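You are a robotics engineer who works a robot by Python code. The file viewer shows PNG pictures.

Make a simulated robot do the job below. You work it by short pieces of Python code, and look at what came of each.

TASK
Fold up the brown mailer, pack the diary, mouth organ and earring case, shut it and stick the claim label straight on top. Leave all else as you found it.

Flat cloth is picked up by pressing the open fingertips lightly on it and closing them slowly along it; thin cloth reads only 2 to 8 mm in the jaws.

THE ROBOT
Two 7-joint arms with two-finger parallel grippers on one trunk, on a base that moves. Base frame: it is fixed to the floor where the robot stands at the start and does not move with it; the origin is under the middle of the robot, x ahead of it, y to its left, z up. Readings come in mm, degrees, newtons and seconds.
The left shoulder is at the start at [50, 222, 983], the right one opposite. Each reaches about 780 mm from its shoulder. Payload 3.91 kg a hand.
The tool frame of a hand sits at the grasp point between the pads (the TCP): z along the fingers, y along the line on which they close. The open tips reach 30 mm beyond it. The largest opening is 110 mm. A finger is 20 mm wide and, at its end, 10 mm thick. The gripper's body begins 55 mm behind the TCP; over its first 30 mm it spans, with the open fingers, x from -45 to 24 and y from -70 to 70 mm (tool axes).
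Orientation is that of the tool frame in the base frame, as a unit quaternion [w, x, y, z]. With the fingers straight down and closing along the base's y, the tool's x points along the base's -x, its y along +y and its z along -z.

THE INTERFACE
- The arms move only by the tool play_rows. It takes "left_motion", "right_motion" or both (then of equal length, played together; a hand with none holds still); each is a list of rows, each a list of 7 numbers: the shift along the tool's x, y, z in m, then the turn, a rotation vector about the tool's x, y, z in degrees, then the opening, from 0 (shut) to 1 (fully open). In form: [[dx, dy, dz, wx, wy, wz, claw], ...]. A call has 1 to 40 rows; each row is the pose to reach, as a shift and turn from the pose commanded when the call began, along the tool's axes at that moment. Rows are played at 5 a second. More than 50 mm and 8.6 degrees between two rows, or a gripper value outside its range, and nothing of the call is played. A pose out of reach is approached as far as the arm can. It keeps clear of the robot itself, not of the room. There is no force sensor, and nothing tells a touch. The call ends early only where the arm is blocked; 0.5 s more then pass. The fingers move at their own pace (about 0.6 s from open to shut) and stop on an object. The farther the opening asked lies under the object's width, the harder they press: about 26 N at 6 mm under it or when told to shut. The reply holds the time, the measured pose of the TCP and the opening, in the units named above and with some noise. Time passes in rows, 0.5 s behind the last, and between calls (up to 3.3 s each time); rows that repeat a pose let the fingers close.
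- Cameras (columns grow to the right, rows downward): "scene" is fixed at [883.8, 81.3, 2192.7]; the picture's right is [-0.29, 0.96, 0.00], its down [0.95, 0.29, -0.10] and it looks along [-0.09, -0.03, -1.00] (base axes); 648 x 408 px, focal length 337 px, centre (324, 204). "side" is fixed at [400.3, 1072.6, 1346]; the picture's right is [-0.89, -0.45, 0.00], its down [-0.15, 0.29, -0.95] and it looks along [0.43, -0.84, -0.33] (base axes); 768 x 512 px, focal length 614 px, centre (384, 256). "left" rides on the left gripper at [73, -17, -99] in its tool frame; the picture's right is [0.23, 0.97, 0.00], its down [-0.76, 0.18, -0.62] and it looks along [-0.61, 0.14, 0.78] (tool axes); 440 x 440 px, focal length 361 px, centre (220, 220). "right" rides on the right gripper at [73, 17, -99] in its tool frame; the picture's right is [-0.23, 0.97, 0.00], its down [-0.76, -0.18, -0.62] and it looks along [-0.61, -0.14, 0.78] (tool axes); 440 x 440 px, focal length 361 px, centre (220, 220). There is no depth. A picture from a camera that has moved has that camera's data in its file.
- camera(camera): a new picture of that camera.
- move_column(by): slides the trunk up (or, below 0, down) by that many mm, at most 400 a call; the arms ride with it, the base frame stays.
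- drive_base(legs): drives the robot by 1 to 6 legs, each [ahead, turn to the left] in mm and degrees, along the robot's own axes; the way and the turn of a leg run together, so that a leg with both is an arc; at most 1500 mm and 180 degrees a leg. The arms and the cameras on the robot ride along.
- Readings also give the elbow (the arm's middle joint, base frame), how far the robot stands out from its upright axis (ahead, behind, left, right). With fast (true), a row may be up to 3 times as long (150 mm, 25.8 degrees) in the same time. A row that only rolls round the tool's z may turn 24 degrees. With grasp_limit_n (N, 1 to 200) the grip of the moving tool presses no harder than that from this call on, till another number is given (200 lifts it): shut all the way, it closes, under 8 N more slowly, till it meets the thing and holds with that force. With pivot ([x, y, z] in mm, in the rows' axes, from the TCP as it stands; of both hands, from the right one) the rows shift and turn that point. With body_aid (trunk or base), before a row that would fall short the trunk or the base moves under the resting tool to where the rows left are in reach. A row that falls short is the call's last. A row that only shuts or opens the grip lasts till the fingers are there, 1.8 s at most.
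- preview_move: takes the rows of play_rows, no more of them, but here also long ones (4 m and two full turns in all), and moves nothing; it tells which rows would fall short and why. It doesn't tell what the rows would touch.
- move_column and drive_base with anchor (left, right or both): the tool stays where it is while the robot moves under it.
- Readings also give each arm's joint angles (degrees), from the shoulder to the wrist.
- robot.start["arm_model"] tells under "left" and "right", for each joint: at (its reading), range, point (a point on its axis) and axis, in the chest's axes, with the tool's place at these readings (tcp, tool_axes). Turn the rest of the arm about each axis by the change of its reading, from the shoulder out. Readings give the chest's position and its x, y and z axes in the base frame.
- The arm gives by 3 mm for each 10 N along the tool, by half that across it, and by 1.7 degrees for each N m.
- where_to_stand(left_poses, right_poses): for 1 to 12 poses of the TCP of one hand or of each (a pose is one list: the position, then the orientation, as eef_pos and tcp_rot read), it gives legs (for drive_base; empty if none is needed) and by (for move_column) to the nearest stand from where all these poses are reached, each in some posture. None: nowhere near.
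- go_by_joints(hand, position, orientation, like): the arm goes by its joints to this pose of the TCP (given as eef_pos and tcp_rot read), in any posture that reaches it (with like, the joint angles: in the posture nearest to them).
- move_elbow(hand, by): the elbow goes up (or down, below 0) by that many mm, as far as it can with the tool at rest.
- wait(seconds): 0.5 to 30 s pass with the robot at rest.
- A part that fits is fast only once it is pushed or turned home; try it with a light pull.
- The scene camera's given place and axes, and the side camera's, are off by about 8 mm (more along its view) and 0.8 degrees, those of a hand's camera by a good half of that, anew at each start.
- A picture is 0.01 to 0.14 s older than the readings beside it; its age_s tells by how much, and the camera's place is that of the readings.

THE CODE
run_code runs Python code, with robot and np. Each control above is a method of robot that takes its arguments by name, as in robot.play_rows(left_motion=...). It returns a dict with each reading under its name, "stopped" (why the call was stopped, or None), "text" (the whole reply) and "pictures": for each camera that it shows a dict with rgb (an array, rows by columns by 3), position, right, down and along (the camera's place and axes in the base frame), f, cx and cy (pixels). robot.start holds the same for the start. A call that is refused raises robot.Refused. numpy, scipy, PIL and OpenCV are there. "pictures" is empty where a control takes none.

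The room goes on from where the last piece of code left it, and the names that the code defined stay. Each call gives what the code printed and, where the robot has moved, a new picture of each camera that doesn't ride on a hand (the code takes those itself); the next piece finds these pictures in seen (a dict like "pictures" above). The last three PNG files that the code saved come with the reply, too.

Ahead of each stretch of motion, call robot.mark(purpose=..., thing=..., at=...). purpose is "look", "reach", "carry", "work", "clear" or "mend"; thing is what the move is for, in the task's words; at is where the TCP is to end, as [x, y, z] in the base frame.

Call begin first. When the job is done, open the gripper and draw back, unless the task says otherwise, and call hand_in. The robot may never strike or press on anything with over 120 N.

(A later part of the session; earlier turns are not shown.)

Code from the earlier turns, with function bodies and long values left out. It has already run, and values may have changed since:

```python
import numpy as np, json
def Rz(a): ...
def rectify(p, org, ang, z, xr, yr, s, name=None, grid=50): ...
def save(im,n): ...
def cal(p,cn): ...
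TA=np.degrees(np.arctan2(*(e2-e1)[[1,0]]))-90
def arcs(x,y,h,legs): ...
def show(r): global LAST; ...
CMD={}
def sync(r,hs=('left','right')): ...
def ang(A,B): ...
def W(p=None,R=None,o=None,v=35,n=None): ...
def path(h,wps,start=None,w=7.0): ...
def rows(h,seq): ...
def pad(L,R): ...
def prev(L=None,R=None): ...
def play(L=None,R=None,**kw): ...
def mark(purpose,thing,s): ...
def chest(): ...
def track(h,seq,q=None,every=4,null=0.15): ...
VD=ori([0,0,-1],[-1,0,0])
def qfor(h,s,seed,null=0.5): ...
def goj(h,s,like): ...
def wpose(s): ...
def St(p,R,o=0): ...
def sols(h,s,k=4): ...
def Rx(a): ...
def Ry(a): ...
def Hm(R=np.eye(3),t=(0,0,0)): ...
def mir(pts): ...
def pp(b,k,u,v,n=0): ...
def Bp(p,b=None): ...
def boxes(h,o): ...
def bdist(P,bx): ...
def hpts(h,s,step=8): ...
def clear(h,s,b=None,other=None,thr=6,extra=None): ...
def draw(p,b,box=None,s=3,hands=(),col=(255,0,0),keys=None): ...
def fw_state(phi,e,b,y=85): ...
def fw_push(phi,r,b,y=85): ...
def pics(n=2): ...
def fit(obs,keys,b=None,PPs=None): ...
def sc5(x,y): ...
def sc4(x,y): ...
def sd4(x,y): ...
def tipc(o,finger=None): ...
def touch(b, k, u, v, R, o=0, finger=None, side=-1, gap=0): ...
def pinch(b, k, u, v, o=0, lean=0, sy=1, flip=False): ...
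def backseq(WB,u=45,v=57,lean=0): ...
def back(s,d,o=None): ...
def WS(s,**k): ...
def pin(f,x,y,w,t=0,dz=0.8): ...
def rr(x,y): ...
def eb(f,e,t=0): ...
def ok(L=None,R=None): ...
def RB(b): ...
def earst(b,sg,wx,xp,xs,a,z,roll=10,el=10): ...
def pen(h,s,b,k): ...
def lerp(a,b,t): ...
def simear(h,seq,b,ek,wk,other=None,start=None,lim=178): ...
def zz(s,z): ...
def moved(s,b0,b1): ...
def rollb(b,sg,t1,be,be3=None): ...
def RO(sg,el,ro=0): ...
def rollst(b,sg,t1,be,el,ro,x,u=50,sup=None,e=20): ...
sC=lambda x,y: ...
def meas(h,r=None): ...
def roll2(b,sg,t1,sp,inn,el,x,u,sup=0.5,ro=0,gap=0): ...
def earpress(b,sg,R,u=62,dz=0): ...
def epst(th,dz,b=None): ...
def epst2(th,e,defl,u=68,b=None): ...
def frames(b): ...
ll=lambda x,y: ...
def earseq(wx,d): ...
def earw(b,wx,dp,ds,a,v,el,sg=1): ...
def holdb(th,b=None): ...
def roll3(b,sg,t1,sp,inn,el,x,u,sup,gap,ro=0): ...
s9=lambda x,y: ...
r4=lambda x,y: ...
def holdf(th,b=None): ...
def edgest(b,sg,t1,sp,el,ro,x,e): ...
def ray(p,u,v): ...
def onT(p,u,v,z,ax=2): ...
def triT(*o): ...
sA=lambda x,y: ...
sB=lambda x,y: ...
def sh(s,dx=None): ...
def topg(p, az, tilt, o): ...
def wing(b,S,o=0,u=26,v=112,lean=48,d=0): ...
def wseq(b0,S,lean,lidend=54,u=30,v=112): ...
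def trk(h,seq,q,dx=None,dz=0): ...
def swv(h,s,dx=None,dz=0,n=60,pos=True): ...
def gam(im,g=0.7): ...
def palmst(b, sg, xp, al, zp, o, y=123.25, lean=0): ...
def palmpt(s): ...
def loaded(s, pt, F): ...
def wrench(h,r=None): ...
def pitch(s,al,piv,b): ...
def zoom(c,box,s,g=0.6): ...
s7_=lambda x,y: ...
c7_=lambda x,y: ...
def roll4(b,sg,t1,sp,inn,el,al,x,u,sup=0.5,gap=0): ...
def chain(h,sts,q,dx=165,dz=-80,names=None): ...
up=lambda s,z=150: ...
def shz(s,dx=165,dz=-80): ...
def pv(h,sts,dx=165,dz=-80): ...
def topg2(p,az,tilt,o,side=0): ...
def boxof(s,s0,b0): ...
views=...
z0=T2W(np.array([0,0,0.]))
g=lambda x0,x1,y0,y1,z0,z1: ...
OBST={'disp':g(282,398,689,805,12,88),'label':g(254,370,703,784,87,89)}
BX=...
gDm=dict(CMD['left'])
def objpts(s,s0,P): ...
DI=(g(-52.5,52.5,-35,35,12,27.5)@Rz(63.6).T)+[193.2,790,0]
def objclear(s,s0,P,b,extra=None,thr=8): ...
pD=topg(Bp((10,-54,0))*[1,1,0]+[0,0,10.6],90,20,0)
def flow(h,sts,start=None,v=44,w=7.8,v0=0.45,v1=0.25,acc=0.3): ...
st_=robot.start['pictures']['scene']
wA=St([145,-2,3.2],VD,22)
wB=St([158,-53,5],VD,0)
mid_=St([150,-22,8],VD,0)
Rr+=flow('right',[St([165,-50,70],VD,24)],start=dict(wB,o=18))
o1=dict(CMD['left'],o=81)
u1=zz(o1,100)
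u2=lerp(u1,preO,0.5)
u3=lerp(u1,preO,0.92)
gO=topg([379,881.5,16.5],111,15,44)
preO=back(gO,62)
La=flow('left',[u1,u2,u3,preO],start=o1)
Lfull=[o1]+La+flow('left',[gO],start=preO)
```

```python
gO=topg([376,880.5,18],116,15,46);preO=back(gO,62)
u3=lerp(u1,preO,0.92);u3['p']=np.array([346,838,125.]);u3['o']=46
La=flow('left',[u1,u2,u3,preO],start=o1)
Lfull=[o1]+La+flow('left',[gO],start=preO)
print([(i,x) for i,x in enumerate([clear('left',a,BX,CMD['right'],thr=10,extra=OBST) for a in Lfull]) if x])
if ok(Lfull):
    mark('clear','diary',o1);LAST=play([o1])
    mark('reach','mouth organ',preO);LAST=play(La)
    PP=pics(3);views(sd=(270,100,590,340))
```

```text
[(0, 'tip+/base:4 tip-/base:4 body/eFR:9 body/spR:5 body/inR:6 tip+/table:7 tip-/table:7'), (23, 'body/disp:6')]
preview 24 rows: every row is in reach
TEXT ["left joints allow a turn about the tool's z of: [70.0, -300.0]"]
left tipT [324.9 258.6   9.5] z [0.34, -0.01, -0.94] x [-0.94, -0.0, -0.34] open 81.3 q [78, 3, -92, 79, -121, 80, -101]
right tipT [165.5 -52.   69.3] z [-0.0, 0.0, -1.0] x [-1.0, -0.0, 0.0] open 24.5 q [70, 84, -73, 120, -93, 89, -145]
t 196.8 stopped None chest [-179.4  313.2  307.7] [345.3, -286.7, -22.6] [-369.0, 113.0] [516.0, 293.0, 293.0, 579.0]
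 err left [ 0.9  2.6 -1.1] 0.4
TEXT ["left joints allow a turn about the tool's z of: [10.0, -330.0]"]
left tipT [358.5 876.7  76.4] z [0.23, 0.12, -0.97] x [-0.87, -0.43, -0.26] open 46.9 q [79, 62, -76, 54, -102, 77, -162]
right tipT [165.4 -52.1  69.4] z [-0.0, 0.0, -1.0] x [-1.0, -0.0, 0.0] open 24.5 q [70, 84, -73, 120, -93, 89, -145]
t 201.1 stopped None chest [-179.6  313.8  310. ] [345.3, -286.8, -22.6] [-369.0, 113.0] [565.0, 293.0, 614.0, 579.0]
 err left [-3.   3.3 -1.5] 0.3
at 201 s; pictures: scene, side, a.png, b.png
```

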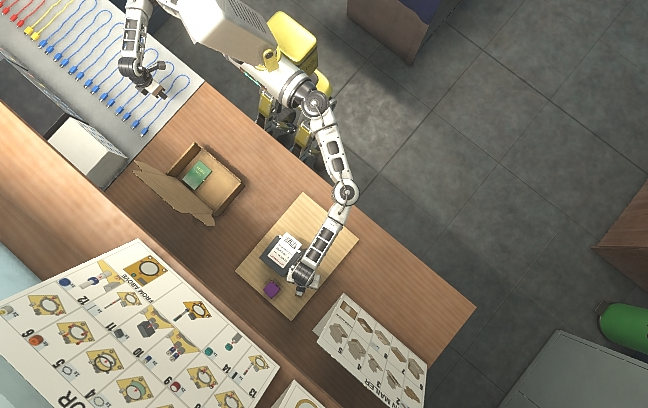

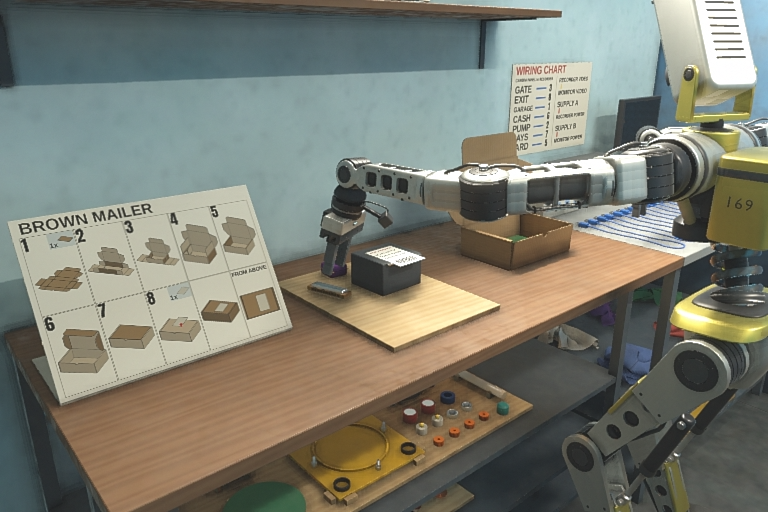

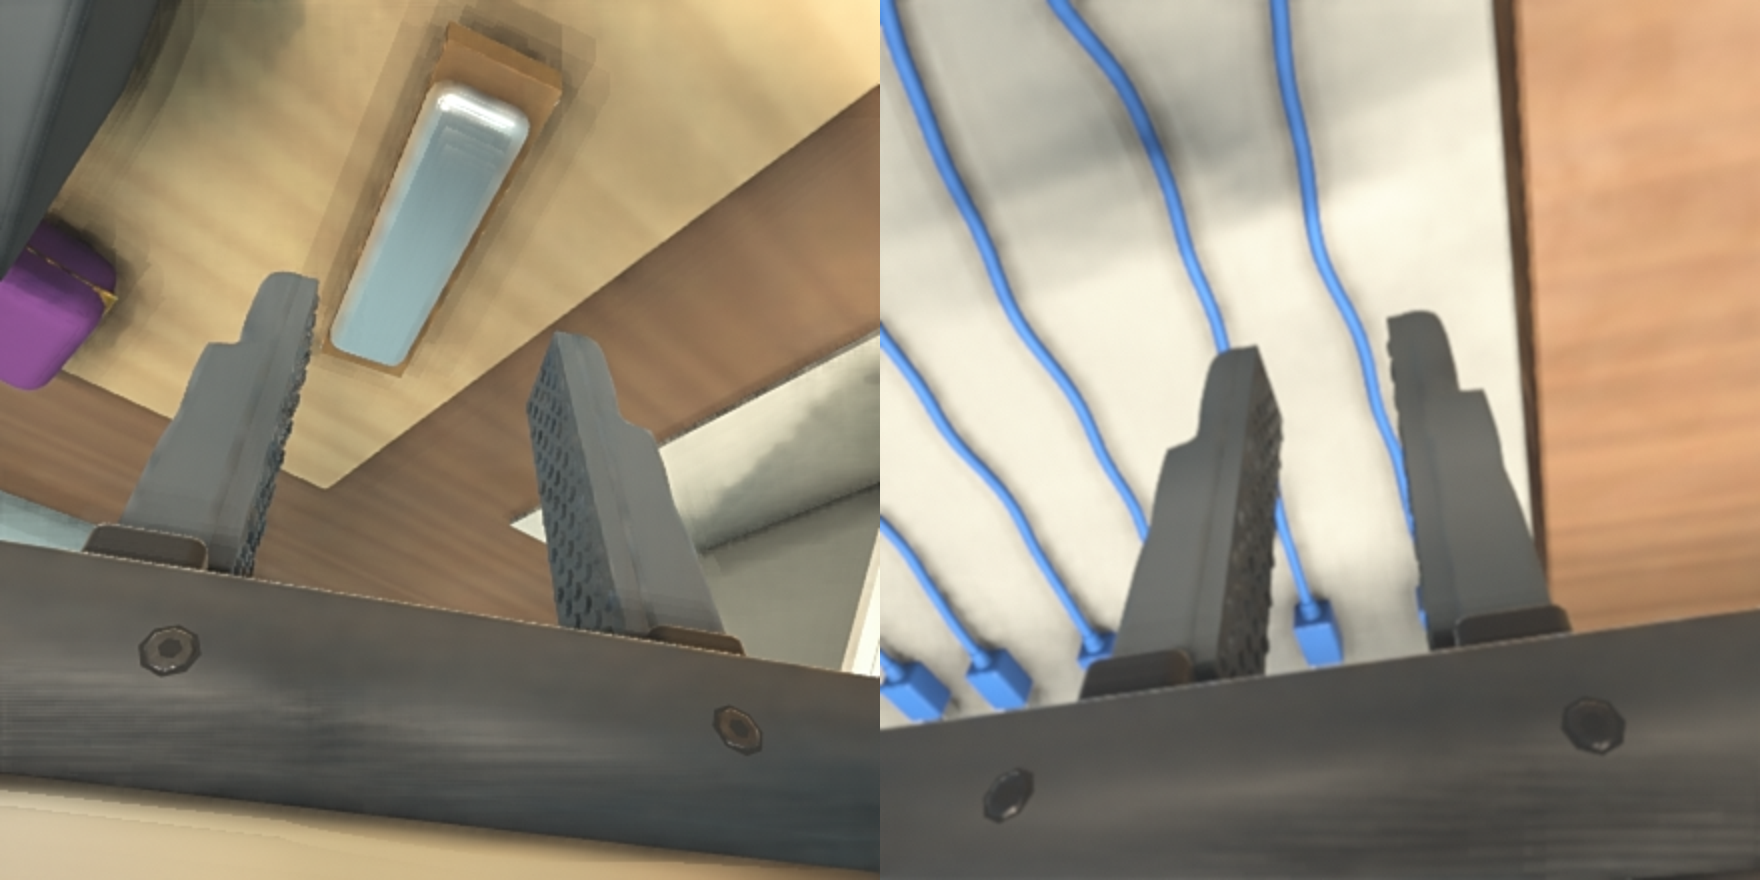

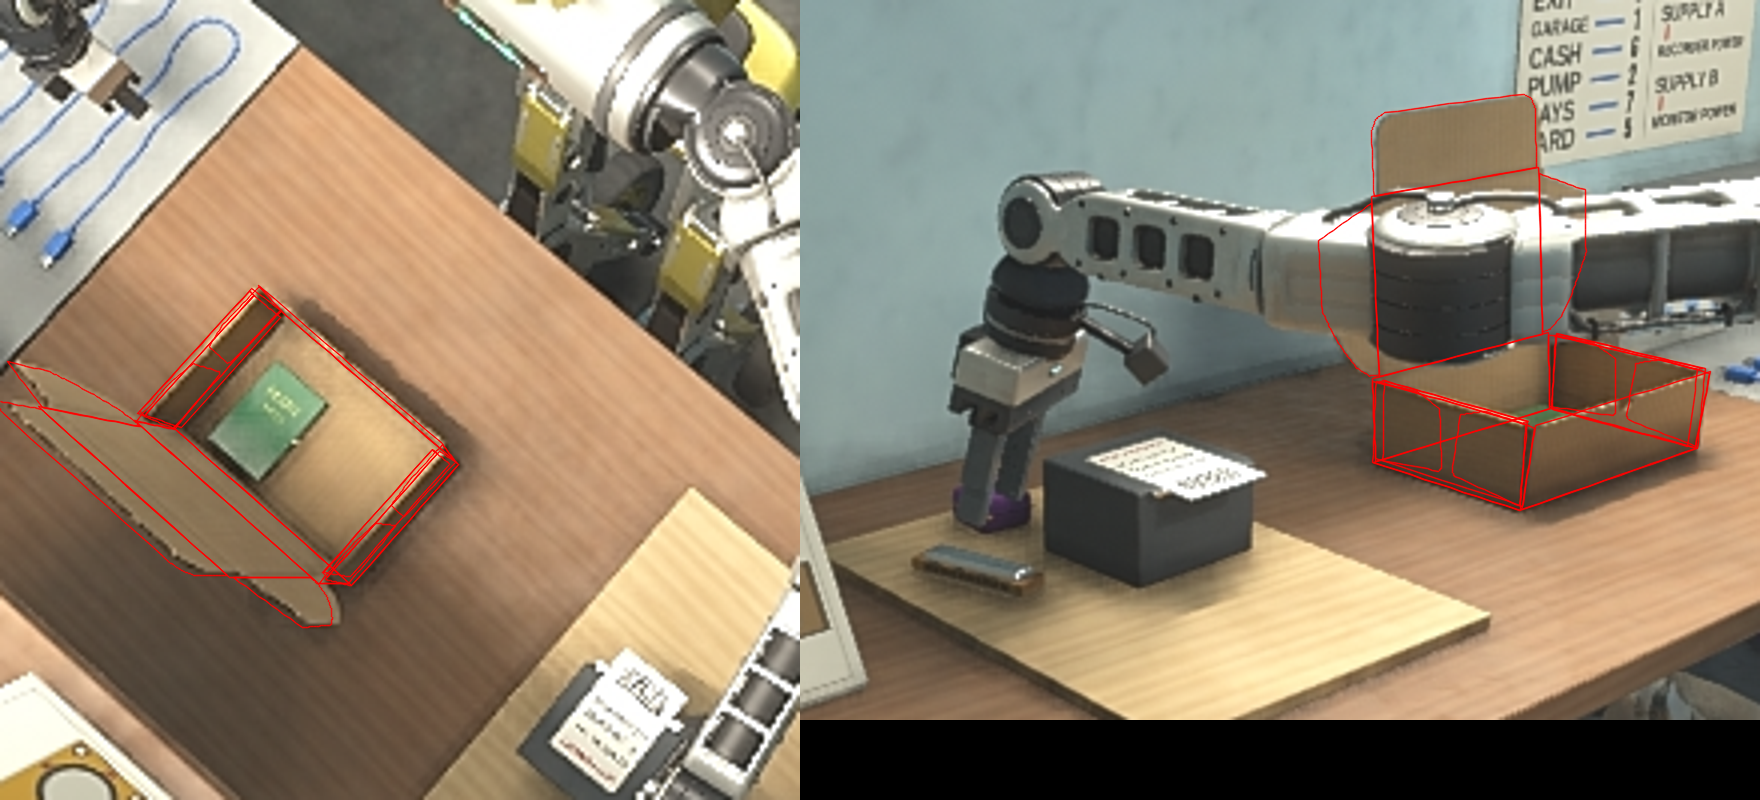

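```python
def syncp(hs=('left','right')):
    for h in hs: CMD[h]=dict(CMD[h],p=meas(h)['p'])
C=np.array([onT(PP['left'],x/2,y/2,26) for x,y in[(443,50),(561,93),(401,377),(329,353)]]);print(C,C.mean(0))
d=(C[2]+C[3]-C[0]-C[1])/2;print(np.linalg.norm(d),np.degrees(np.arctan2(d[1],d[0])),np.linalg.norm(C[0]-C[1]))
print('case',onT(PP['left'],116/2,298/2,30),onT(PP['left'],25/2,390/2,42))
syncp()
cO=C.mean(0);gO=topg([cO[0]+2.5,cO[1]+1,17.5],115,15,46)
La=flow('left',[gO])+[dict(gO,o=0)]*2
print([clear('left',a,None,None,thr=10,extra=OBST) for a in La[:-2]])
if abs(cO[0]-374)<8 and abs(cO[1]-880)<8 and ok(La):
    mark('reach','mouth organ',gO);LAST=play(La)
    PP=pics(2);save(draw(PP['left'],None,s=2),'a.png')
```

```text
[[334.2 852.9  26. ]
 [324.4 878.   26. ]
 [422.3 908.2  26. ]
 [428.9 884.8  26. ]] [377.4 881.   26. ]
101.14410300197343 17.8780956378129 26.93586180568519
case [448.  825.1  30. ] [493.  816.1  42. ]
['', '', '', 'body/disp:6']
preview 6 rows: every row is in reach
TEXT ["left joints allow a turn about the tool's z of: [0.0, -340.0]"]
left tipT [380.8 882.9  17.2] z [0.23, 0.11, -0.97] x [-0.87, -0.42, -0.25] open 0.0 q [74, 53, -76, 38, -100, 69, -170]
right tipT [165.5 -52.   69.4] z [-0.0, 0.0, -1.0] x [-1.0, -0.0, 0.0] open 24.5 q [70, 84, -73, 120, -93, 89, -145]
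t 203.0 stopped None chest [-179.5  313.9  310. ] [345.3, -286.8, -22.6] [-369.0, 113.0] [586.0, 293.0, 620.0, 579.0]
 err left [ 0.8  0.9 -0.3] 0.6
at 203 s; pictures: scene, side, a.png
```

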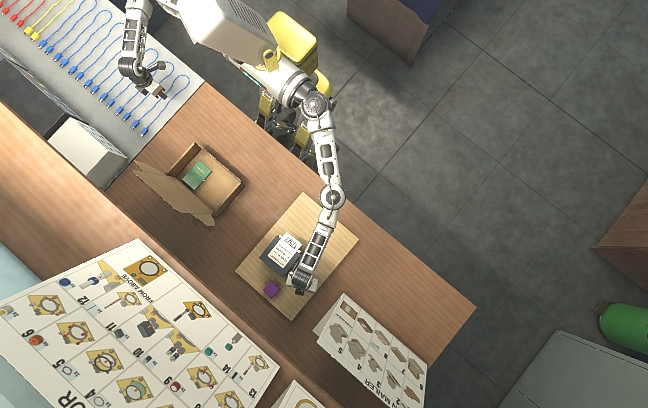

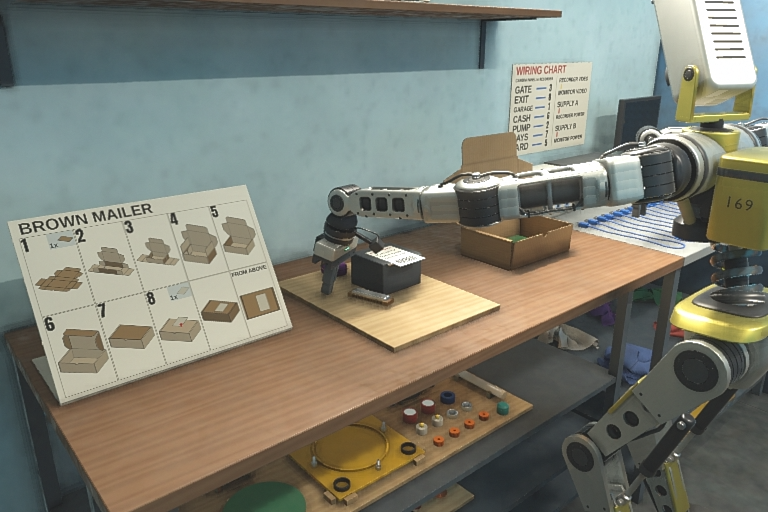

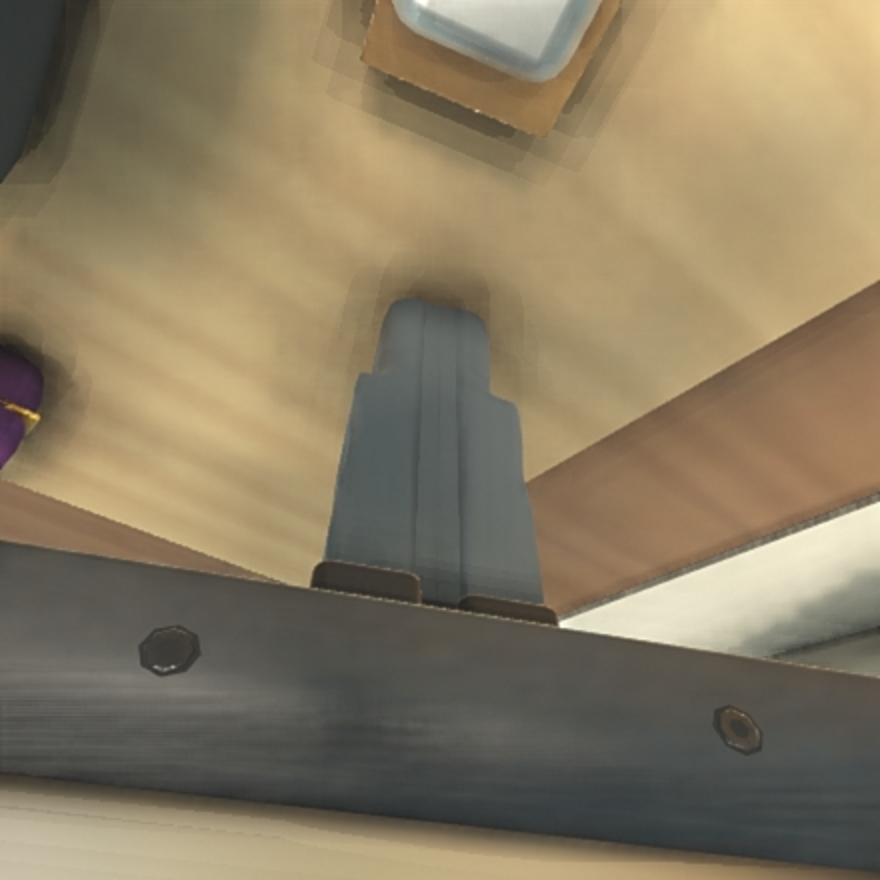

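```python
print(LAST['text'])
PP=pics(5)
save(np.hstack([rectify(p,z0[:2],TA,z0[2]+27,(120,520),(680,940),2.4) for p in(cal(st_,'scene'),PP['scene'])]),'a.png')
save(zoom('side',(290,225,460,330),9,0.7),'b.png')
print([onT(PP['left'],x/2,y/2,26) for x,y in[(361,60),(546,137),(378,0),(620,0)]])
```

```text
time_s: 203.0
left_eef_pos: [1076.3, 23.2, 864.2]
left_tcp_rot: [0.128, -0.025, 0.991, 0.001]
left_opening: 0.0
left_joint angles: [74.5, 52.9, -75.6, 37.9, -99.7, 69.2, -169.7]
left_elbow: [740.6, 35.8, 1080.9]
right_eef_pos: [526.0, -757.1, 917.4]
right_tcp_rot: [-0.001, 0.195, 0.981, 0.001]
right_opening: 24.5
right_joint angles: [69.7, 84.0, -72.7, 119.7, -93.1, 88.6, -144.6]
right_elbow: [242.1, -800.1, 1118.8]
left joints allow a turn about the tool's z of: [0.0, -340.0]
trunk travel left (down, up): [-369.0, 113.0]
robot x, y, heading: [345.3, -286.8, -22.6]
stands out: [586.0, 293.0, 620.0, 579.0]
chest position: [348.0, -286.6, 1128.0]
chest axes: [[0.9233, -0.3841, 0.0], [0.3841, 0.9233, 0.0], [0.0, 0.0, 1.0]]
[array([339.6, 837.4,  26. ]), array([331.5, 863.3,  26. ]), array([332.2, 835. ,  26. ]), array([313.3, 857.5,  26. ])]
at 203 s; pictures: a.png, b.png
```

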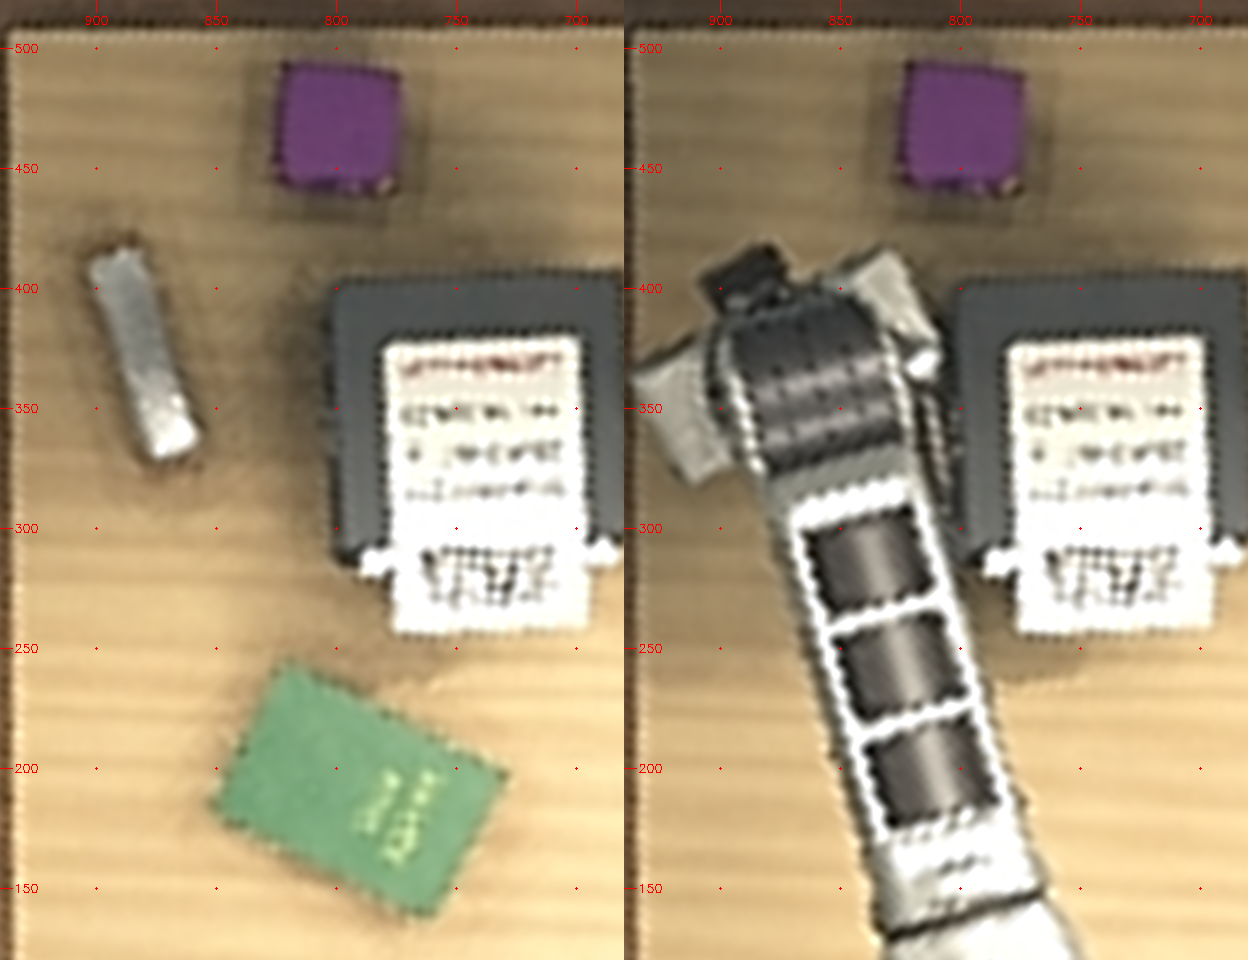

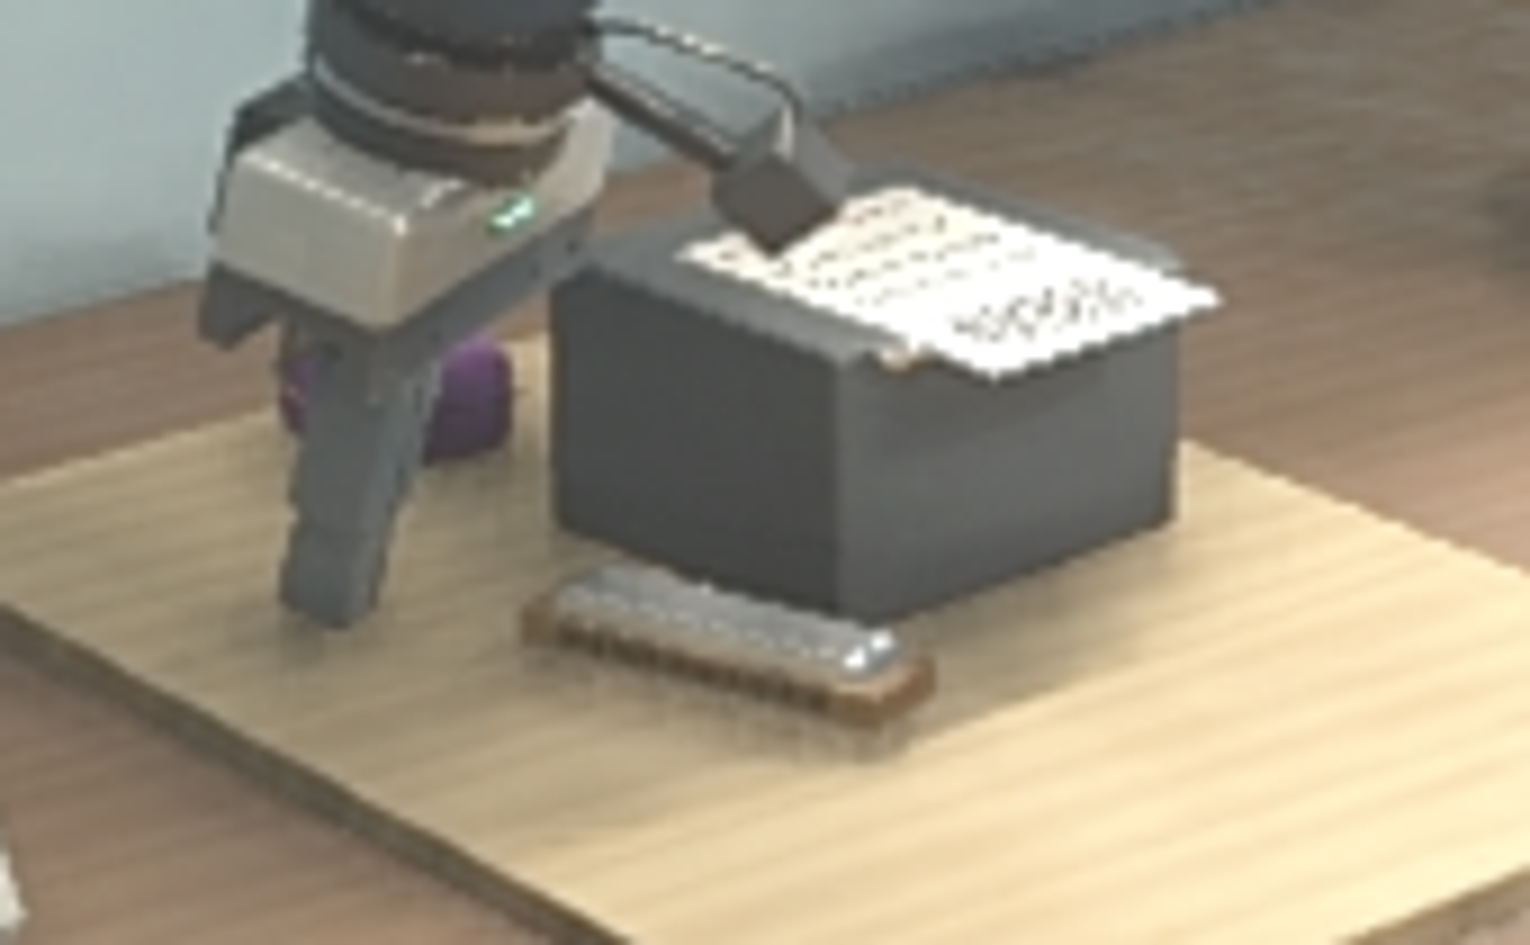

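```python
gg=lambda x0,x1,y0,y1,z0,z1:np.stack(np.meshgrid(*[np.linspace(a,b,max(2,int((b-a)/2.5))) for a,b in((x0,x1),(y0,y1),(z0,z1))]),-1).reshape(-1,3)
D_=gg(-57.5,57.5,-57.5,57.5,12,88);D_=D_[(np.abs(D_[:,:2]).max(1)>56)|(D_[:,2]>87)]
OBST={'disp':D_@Rz(1.8).T+[339.5,746.5,0],'label':gg(254,370,703,782,87,89)}
def mind(h,s,P):
    Q=(P-s['p'])@s['R']+[0,0,30];return min((bdist(Q,x).min(),n) for n,x in boxes(h,s['o']).items())
ax=np.array([np.cos(np.radians(17.4)),np.sin(np.radians(17.4)),0]);cO=np.array([287.3,835.2,0])
q=np.array(LAST['left_joint angles'])
for off in(-22,-12,0,15):
  for tilt,side in((15,0),(15,6),(10,0),(22,0),(22,6)):
    s=topg2(cO+off*ax+[0,0,17],107.4,tilt,40,side);qq,e=qfor('left',s,q,0.1)
    print(off,tilt,side,s['R'][:,2].round(2),[(round(a),n) for a,n in(mind('left',s,OBST['disp']),mind('left',s,OBST['label']))],qq.round(0),round(e))
```

```text
-22 15 0 [ 0.2  0.1 -1. ] [(-1, 'fin-'), (6, 'fin-')] [  66.   82.  -77.   89. -100.   65. -153.] 0
-22 15 6 [ 0.2  0.2 -1. ] [(-2, 'tip-'), (-2, 'fin-')] [  68.   80.  -80.   91. -107.   69. -147.] 0
-22 10 0 [ 0.2  0.1 -1. ] [(-3, 'fin-'), (6, 'fin-')] [  68.   78.  -78.   84.  -97.   71. -156.] 0
-22 22 0 [ 0.4  0.1 -0.9] [(-1, 'tip-'), (6, 'fin-')] [  63.   86.  -78.   95. -105.   56. -148.] 0
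-22 22 6 [ 0.3  0.2 -0.9] [(-1, 'tip-'), (-2, 'fin-')] [  65.   84.  -80.   97. -113.   61. -141.] 0
-12 15 0 [ 0.2  0.1 -1. ] [(-6, 'fin-'), (5, 'body')] [  67.   80.  -78.   86. -100.   65. -154.] 0
-12 15 6 [ 0.2  0.2 -1. ] [(-7, 'fin-'), (-2, 'body')] [  69.   78.  -81.   88. -107.   69. -148.] 0
-12 10 0 [ 0.2  0.1 -1. ] [(-6, 'fin-'), (8, 'body')] [  69.   76.  -78.   81.  -97.   71. -158.] 0
-12 22 0 [ 0.4  0.1 -0.9] [(-4, 'fin-'), (3, 'body')] [  63.   84.  -78.   93. -105.   57. -149.] 0
-12 22 6 [ 0.3  0.2 -0.9] [(-6, 'fin-'), (-5, 'body')] [  66.   82.  -80.   95. -113.   62. -142.] 0
0 15 0 [ 0.2  0.1 -1. ] [(-6, 'fin-'), (4, 'body')] [  68.   78.  -78.   83. -100.   66. -156.] 0
0 15 6 [ 0.2  0.2 -1. ] [(-7, 'fin-'), (-2, 'body')] [  70.   76.  -81.   85. -107.   69. -149.] 0
0 10 0 [ 0.2  0.1 -1. ] [(-6, 'fin-'), (8, 'body')] [  70.   74.  -79.   77.  -97.   72. -159.] 0
0 22 0 [ 0.4  0.1 -0.9] [(-6, 'fin-'), (-2, 'body')] [  64.   82.  -78.   89. -104.   57. -151.] 0
0 22 6 [ 0.3  0.2 -0.9] [(-7, 'fin-'), (-6, 'body')] [  67.   80.  -80.   91. -112.   62. -143.] 0
15 15 0 [ 0.2  0.1 -1. ] [(-4, 'fin-'), (4, 'body')] [  69.   75.  -78.   78.  -99.   66. -158.] 0
15 15 6 [ 0.2  0.2 -1. ] [(-7, 'fin-'), (-2, 'body')] [  72.   73.  -82.   80. -106.   69. -152.] 0
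15 10 0 [ 0.2  0.1 -1. ] [(-3, 'fin-'), (8, 'body')] [  71.   71.  -79.   72.  -97.   72. -161.] 0
15 22 0 [ 0.4  0.1 -0.9] [(-6, 'fin-'), (-2, 'body')] [  66.   79.  -78.   85. -104.   58. -153.] 0
15 22 6 [ 0.3  0.2 -0.9] [(-7, 'fin-'), (-6, 'body')] [  68.   77.  -81.   87. -112.   62. -145.] 0
at 203 s; pictures: none, as the robot has not moved
```

```python
for off in(-30,-22,0,15,24):
  for tilt,side in((15,-4),(15,-8),(8,-6),(25,-6)):
    s=topg2(cO+off*ax+[0,0,17.5],107.4,tilt,38,side);qq,e=qfor('left',s,q,0.1)
    print(off,tilt,side,[(round(a),n) for a,n in(mind('left',s,OBST['disp']),mind('left',s,OBST['label']))],qq.round(0),round(e))
# dispenser's left face from the left camera and side camera
s9=lambda x,y:(290+x/9,225+y/9)
print('bottom',[onT(PP['side'],*s9(*p),12) for p in[(560,528),(845,628),(1175,520)]])
print('top',[onT(PP['side'],*s9(*p),88) for p in[(553,268),(840,362),(1178,250)]])
print('organ',[onT(PP['side'],*s9(*p),26) for p in[(523,603),(880,700),(933,655)]])
print('leftcam',[onT(PP['left'],x/2,y/2,12) for x,y in[(0,180),(35,95),(66,0)]])
```

```text
-30 15 -4 [(4, 'tip-'), (12, 'fin-')] [  63.   84.  -76.   89.  -95.   62. -157.] 0
-30 15 -8 [(5, 'tip-'), (16, 'fin-')] [  61.   85.  -74.   87.  -89.   61. -162.] 0
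-30 8 -6 [(4, 'tip-'), (14, 'fin-')] [  65.   80.  -75.   81.  -90.   71. -163.] 0
-30 25 -6 [(6, 'tip-'), (14, 'fin-')] [  58.   90.  -76.   97.  -98.   47. -154.] 0
-22 15 -4 [(0, 'fin-'), (12, 'fin-')] [  64.   82.  -76.   87.  -95.   63. -158.] 0
-22 15 -8 [(1, 'tip-'), (16, 'body')] [  62.   83.  -74.   85.  -89.   61. -163.] 0
-22 8 -6 [(-1, 'fin-'), (14, 'fin-')] [  66.   78.  -75.   79.  -90.   71. -164.] 0
-22 25 -6 [(1, 'tip-'), (14, 'body')] [  59.   89.  -76.   95.  -98.   48. -155.] 0
0 15 -4 [(-2, 'fin-'), (7, 'body')] [  66.   78.  -76.   81.  -95.   64. -161.] 0
0 15 -8 [(0, 'fin-'), (11, 'body')] [  63.   79.  -73.   79.  -89.   63. -166.] 0
0 8 -6 [(-1, 'fin-'), (14, 'body')] [  68.   74.  -75.   72.  -90.   73. -166.] 0
0 25 -6 [(-1, 'fin-'), (4, 'body')] [  60.   85.  -75.   89.  -97.   50. -158.] 0
15 15 -4 [(0, 'fin-'), (8, 'body')] [  67.   75.  -76.   76.  -94.   65. -163.] 0
15 15 -8 [(3, 'fin-'), (11, 'body')] [  64.   76.  -73.   74.  -89.   64. -167.] 0
15 8 -6 [(3, 'fin-'), (15, 'body')] [  69.   70.  -75.   66.  -90.   74. -168.] 0
15 25 -6 [(0, 'fin-'), (0, 'body')] [  61.   82.  -75.   85.  -96.   51. -159.] 0
24 15 -4 [(3, 'fin-'), (8, 'body')] [  68.   74.  -76.   73.  -94.   66. -164.] 0
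24 15 -8 [(5, 'fin-'), (12, 'body')] [  65.   74.  -73.   71.  -89.   65. -169.] 0
24 8 -6 [(5, 'fin-'), (15, 'body')] [  70.   68.  -75.   63.  -90.   74. -170.] 0
24 25 -6 [(2, 'fin-'), (0, 'body')] [  62.   80.  -75.   82.  -96.   51. -161.] 0
bottom [array([396.5, 801.9,  12. ]), array([297.8, 789.7,  12. ]), array([298.1, 678.5,  12. ])]
top [array([383.2, 812.3,  88. ]), array([283.6, 803. ,  88. ]), array([292.1, 684.8,  88. ])]
organ [array([334.3, 860.2,  26. ]), array([233.5, 833.5,  26. ]), array([245.8, 806.6,  26. ])]
leftcam [array([406.6, 801.7,  12. ]), array([385.4, 802.5,  12. ]), array([367.2, 802.2,  12. ])]
at 203 s; pictures: none, as the robot has not moved
```

```python
gO=topg2(cO-31*ax+[0,0,17.5],107.4,16,39,-4)
preO=back(gO,34)
c=dict(CMD['left'],o=0)
m1=lerp(c,preO,0.2);m1['p']=c['p']+[-14,-2,32];m1['o']=10
m2=lerp(c,preO,0.65);m2['p']=np.array([300,851,57.]);m2['o']=30
La=flow('left',[m1,m2,preO],v=36)
OR=(gg(-50.5,50.5,-13.5,13.5,12,32)@Rz(17.4).T)+cO
print([(clear('left',a,None,None,thr=9,extra=dict(OBST,org=OR))) for a in La])
if ok(La):
    mark('mend','mouth organ',preO);LAST=play(La)
    PP=pics(3);save(draw(PP['left'],None,s=2),'a.png');save(zoom('side',(290,195,460,330),7,0.7),'b.png')
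```

```text
['', '', '', '', 'tip-/disp:9 fin-/disp:6', 'tip-/disp:8', '']
preview 7 rows: every row is in reach
TEXT ["left joints allow a turn about the tool's z of: [10.0, -320.0]"]
left tipT [249.3 824.6  50.3] z [0.28, 0.01, -0.96] x [-0.92, -0.29, -0.27] open 39.2 q [67, 87, -75, 94, -94, 66, -156]
right tipT [165.6 -52.   69.4] z [-0.0, 0.0, -1.0] x [-1.0, -0.0, 0.0] open 24.5 q [70, 84, -73, 120, -93, 89, -145]
t 205.3 stopped None chest [-179.5  313.9  310. ] [345.3, -286.8, -22.6] [-369.0, 113.0] [450.0, 293.0, 570.0, 579.0]
 err left [ 1.2 -0.8  0.2] 0.6
at 205 s; pictures: scene, side, a.png, b.png
```

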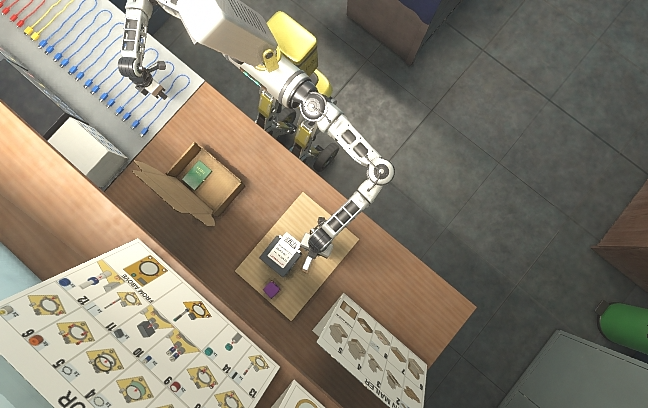

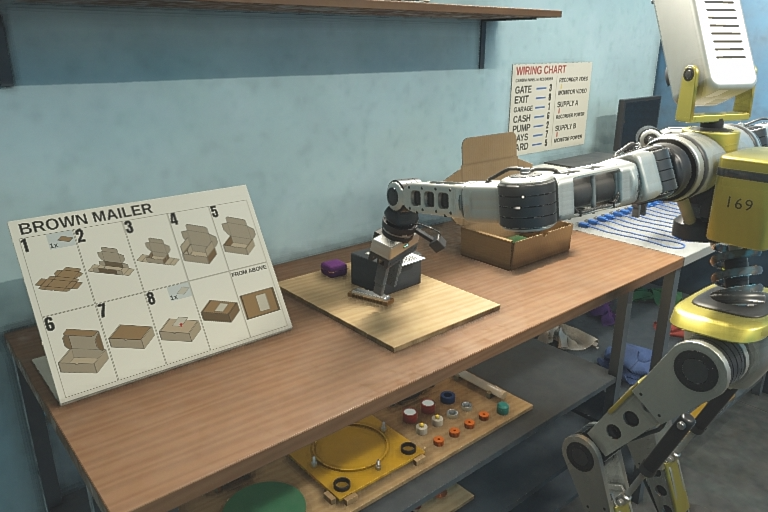

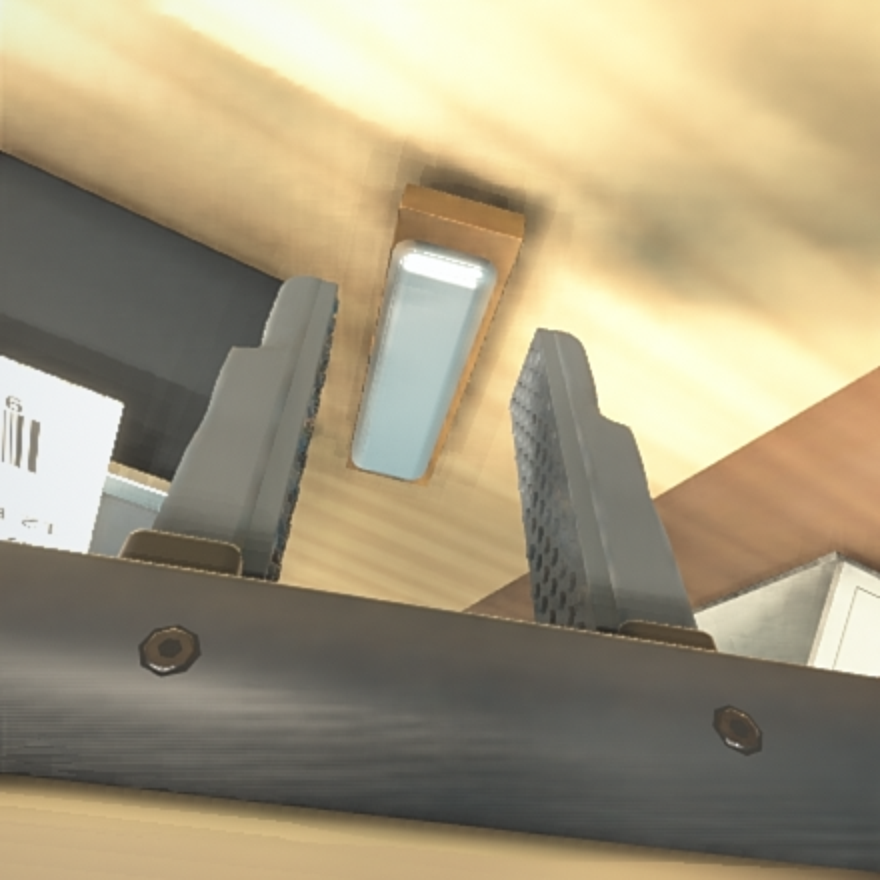

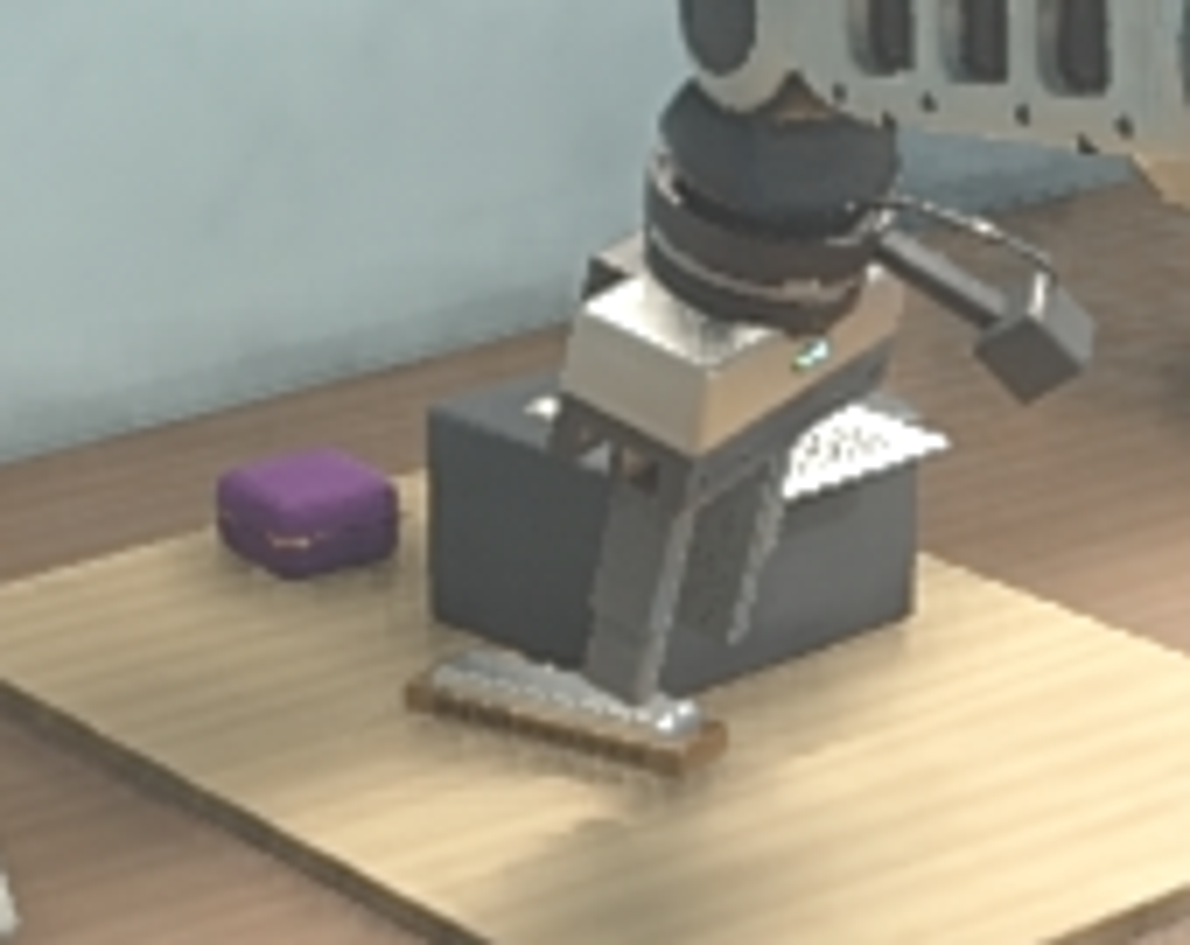

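```python
C=np.array([onT(PP['left'],x/2,y/2,26) for x,y in[(398,207),(523,241),(428,486),(347,466)]]);print(C,C.mean(0))
d=(C[2]+C[3]-C[0]-C[1])/2;print(np.linalg.norm(d),np.degrees(np.arctan2(d[1],d[0])),np.linalg.norm(C[0]-C[1]))
print('disp front bottom',[onT(PP['left'],x/2,y/2,12) for x,y in[(0,152),(140,216),(278,279)]])
for z in(76,80,84,88): print(z,onT(PP['left'],62,201.5,z),onT(PP['left'],0,178,z),onT(PP['left'],44,276,z))
print(triT((PP['left'],62,201.5),(PP['side'],290+995/9,225+379/9)))
PL1=PP['left']
```

```text
[[243.1 807.5  26. ]
 [235.1 833.5  26. ]
 [332.1 863.5  26. ]
 [339.6 837.7  26. ]] [287.5 835.5  26. ]
101.30785759514575 17.273566741135017 27.195893870100406
disp front bottom [array([294.8, 724.6,  12. ]), array([293.3, 757.4,  12. ]), array([291.7, 793.5,  12. ])]
76 [274.1 775.4  76. ] [275.1 753.9  76. ] [349.1 778.4  76. ]
80 [267.6 776.   80. ] [268.6 755.5  80. ] [338.7 778.7  80. ]
84 [261.2 776.5  84. ] [262.  757.2  84. ] [328.3 779.1  84. ]
88 [254.7 777.   88. ] [255.5 758.8  88. ] [318.  779.5  88. ]
(array([258.5, 776.6,  85. ]), [0.6, 0.6])
at 205 s; pictures: none, as the robot has not moved
```

```python
syncp(['left'])
cO=np.array([287.5,835.5,0])
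gO=topg2(cO-27*ax+[0,0,17.0],107.3,16,39,-4)
La=flow('left',[gO],v=25)
if ok(La):
    mark('reach','mouth organ',gO);LAST=play(La)
    LAST=play([dict(gO,o=0)],grasp_limit_n=12)
    PP=pics(3);save(draw(PP['left'],None,s=2),'a.png')
```

```text
preview 4 rows: every row is in reach
TEXT ["left joints allow a turn about the tool's z of: [10.0, -320.0]"]
left tipT [261.3 826.5  18.7] z [0.28, 0.01, -0.96] x [-0.92, -0.29, -0.27] open 38.9 q [64, 84, -77, 89, -95, 62, -157]
right tipT [165.2 -52.8  69.3] z [-0.0, 0.0, -1.0] x [-1.0, -0.0, 0.0] open 24.5 q [70, 84, -73, 120, -93, 89, -145]
t 206.6 stopped None chest [-178.9  313.1  310.8] [345.2, -286.8, -22.6] [-369.0, 113.0] [462.0, 293.0, 573.0, 580.0]
 err left [-0.4 -0.9  1.7] 0.6
TEXT ["left joints allow a turn about the tool's z of: [10.0, -320.0]"]
left tipT [262.7 827.1  18.2] z [0.28, 0.02, -0.96] x [-0.92, -0.29, -0.27] open 26.5 q [64, 84, -77, 89, -95, 61, -157]
right tipT [165.  -52.5  69.1] z [-0.0, 0.0, -1.0] x [-1.0, -0.0, 0.0] open 24.5 q [70, 84, -73, 120, -93, 89, -145]
t 207.9 stopped None chest [-178.5  313.3  310.7] [345.3, -286.8, -22.6] [-369.0, 113.0] [462.0, 293.0, 573.0, 579.0]
 err left [ 1.  -0.3  1.2] 0.1
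at 208 s; pictures: scene, side, a.png
```

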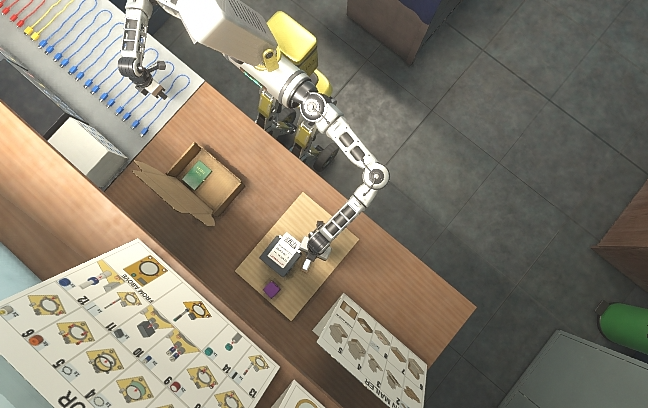

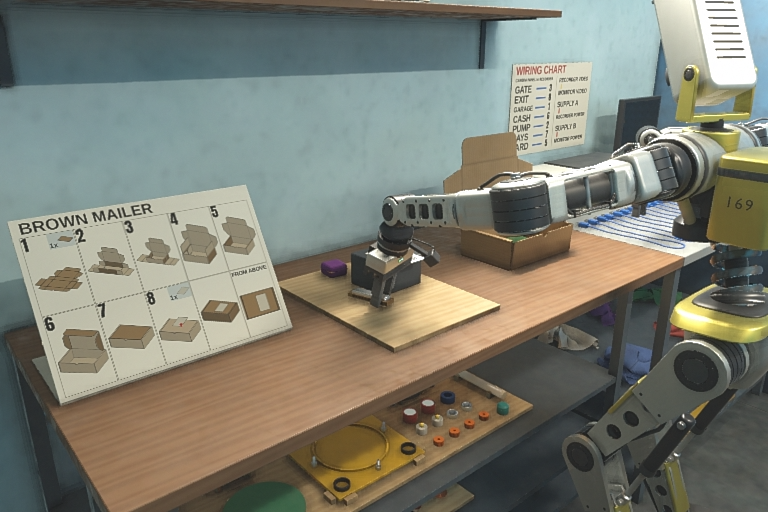

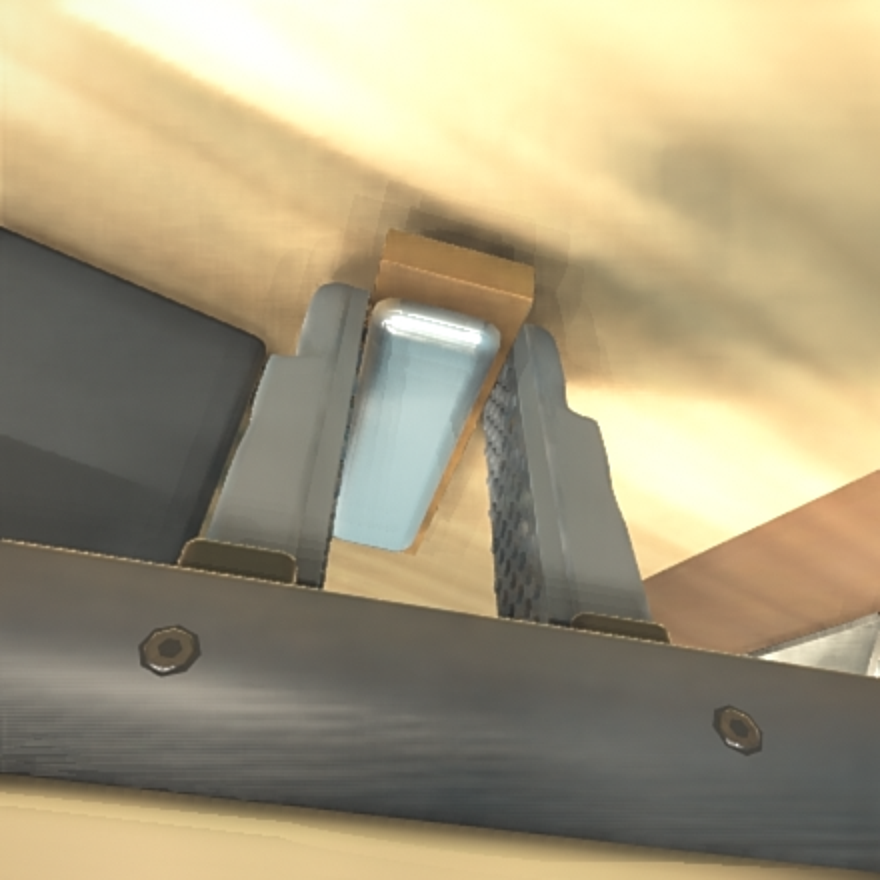

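```python
syncp(['left']);gOm=dict(CMD['left'])
OR=(gg(-50.5,50.5,-13.5,13.5,12,32)@Rz(17.3).T)+cO
DIb=objpts(dict(pD,p=np.array([325.1,258.2,10.4])),gDm,DI)
pO=topg2(Bp((-17,14,0))*[1,1,0]+[0,0,4.6+gOm['p'][2]-12],90,16,0,-4)
a1=zz(gOm,62);a1['p'][:2]+=[-22,-1]
a2=lerp(gOm,pO,0.25);a2['p']=np.array([200,740,122.])
a3=lerp(gOm,pO,0.65);a3['p']=np.array([235,520,132.])
a4=zz(pO,104);a4['p'][:2]+=[-3,10]
La=flow('left',[a1,a2,a3,a4,zz(pO,45),pO])
EX=dict(OBST,diary=DIb)
print(len(La),[(i,x) for i,x in enumerate([(clear('left',a,BX,None,thr=9,extra=EX),objclear(a,gOm,OR,BX,EX,thr=12)) for a in La]) if any(x)])
if ok(La):
    mark('carry','mouth organ',pO);LAST=play(La,grasp_limit_n=16)
    PP=pics(2);views()
```

```text
18 [(2, ('', 'disp:5')), (16, ('', 'base:12')), (17, ('tip+/base:4 tip-/base:5 tip+/table:7 tip-/table:8', 'base:1'))]
preview 18 rows: every row is in reach
TEXT ["left joints allow a turn about the tool's z of: [70.0, -310.0]"]
left tipT [298.  323.1  10.8] z [0.27, -0.08, -0.96] x [-0.96, -0.0, -0.27] open 26.4 q [74, 19, -87, 95, -119, 81, -103]
right tipT [165.2 -52.3  69.1] z [-0.0, 0.0, -1.0] x [-1.0, -0.0, 0.0] open 24.5 q [70, 84, -72, 120, -93, 89, -145]
t 211.8 stopped None chest [-178.9  312.7  307.7] [345.3, -286.8, -22.6] [-369.0, 113.0] [496.0, 293.0, 357.0, 579.0]
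 err left [ 1.  -0.9  0. ] 0.5
at 212 s; pictures: scene, side, a.png, b.png
```

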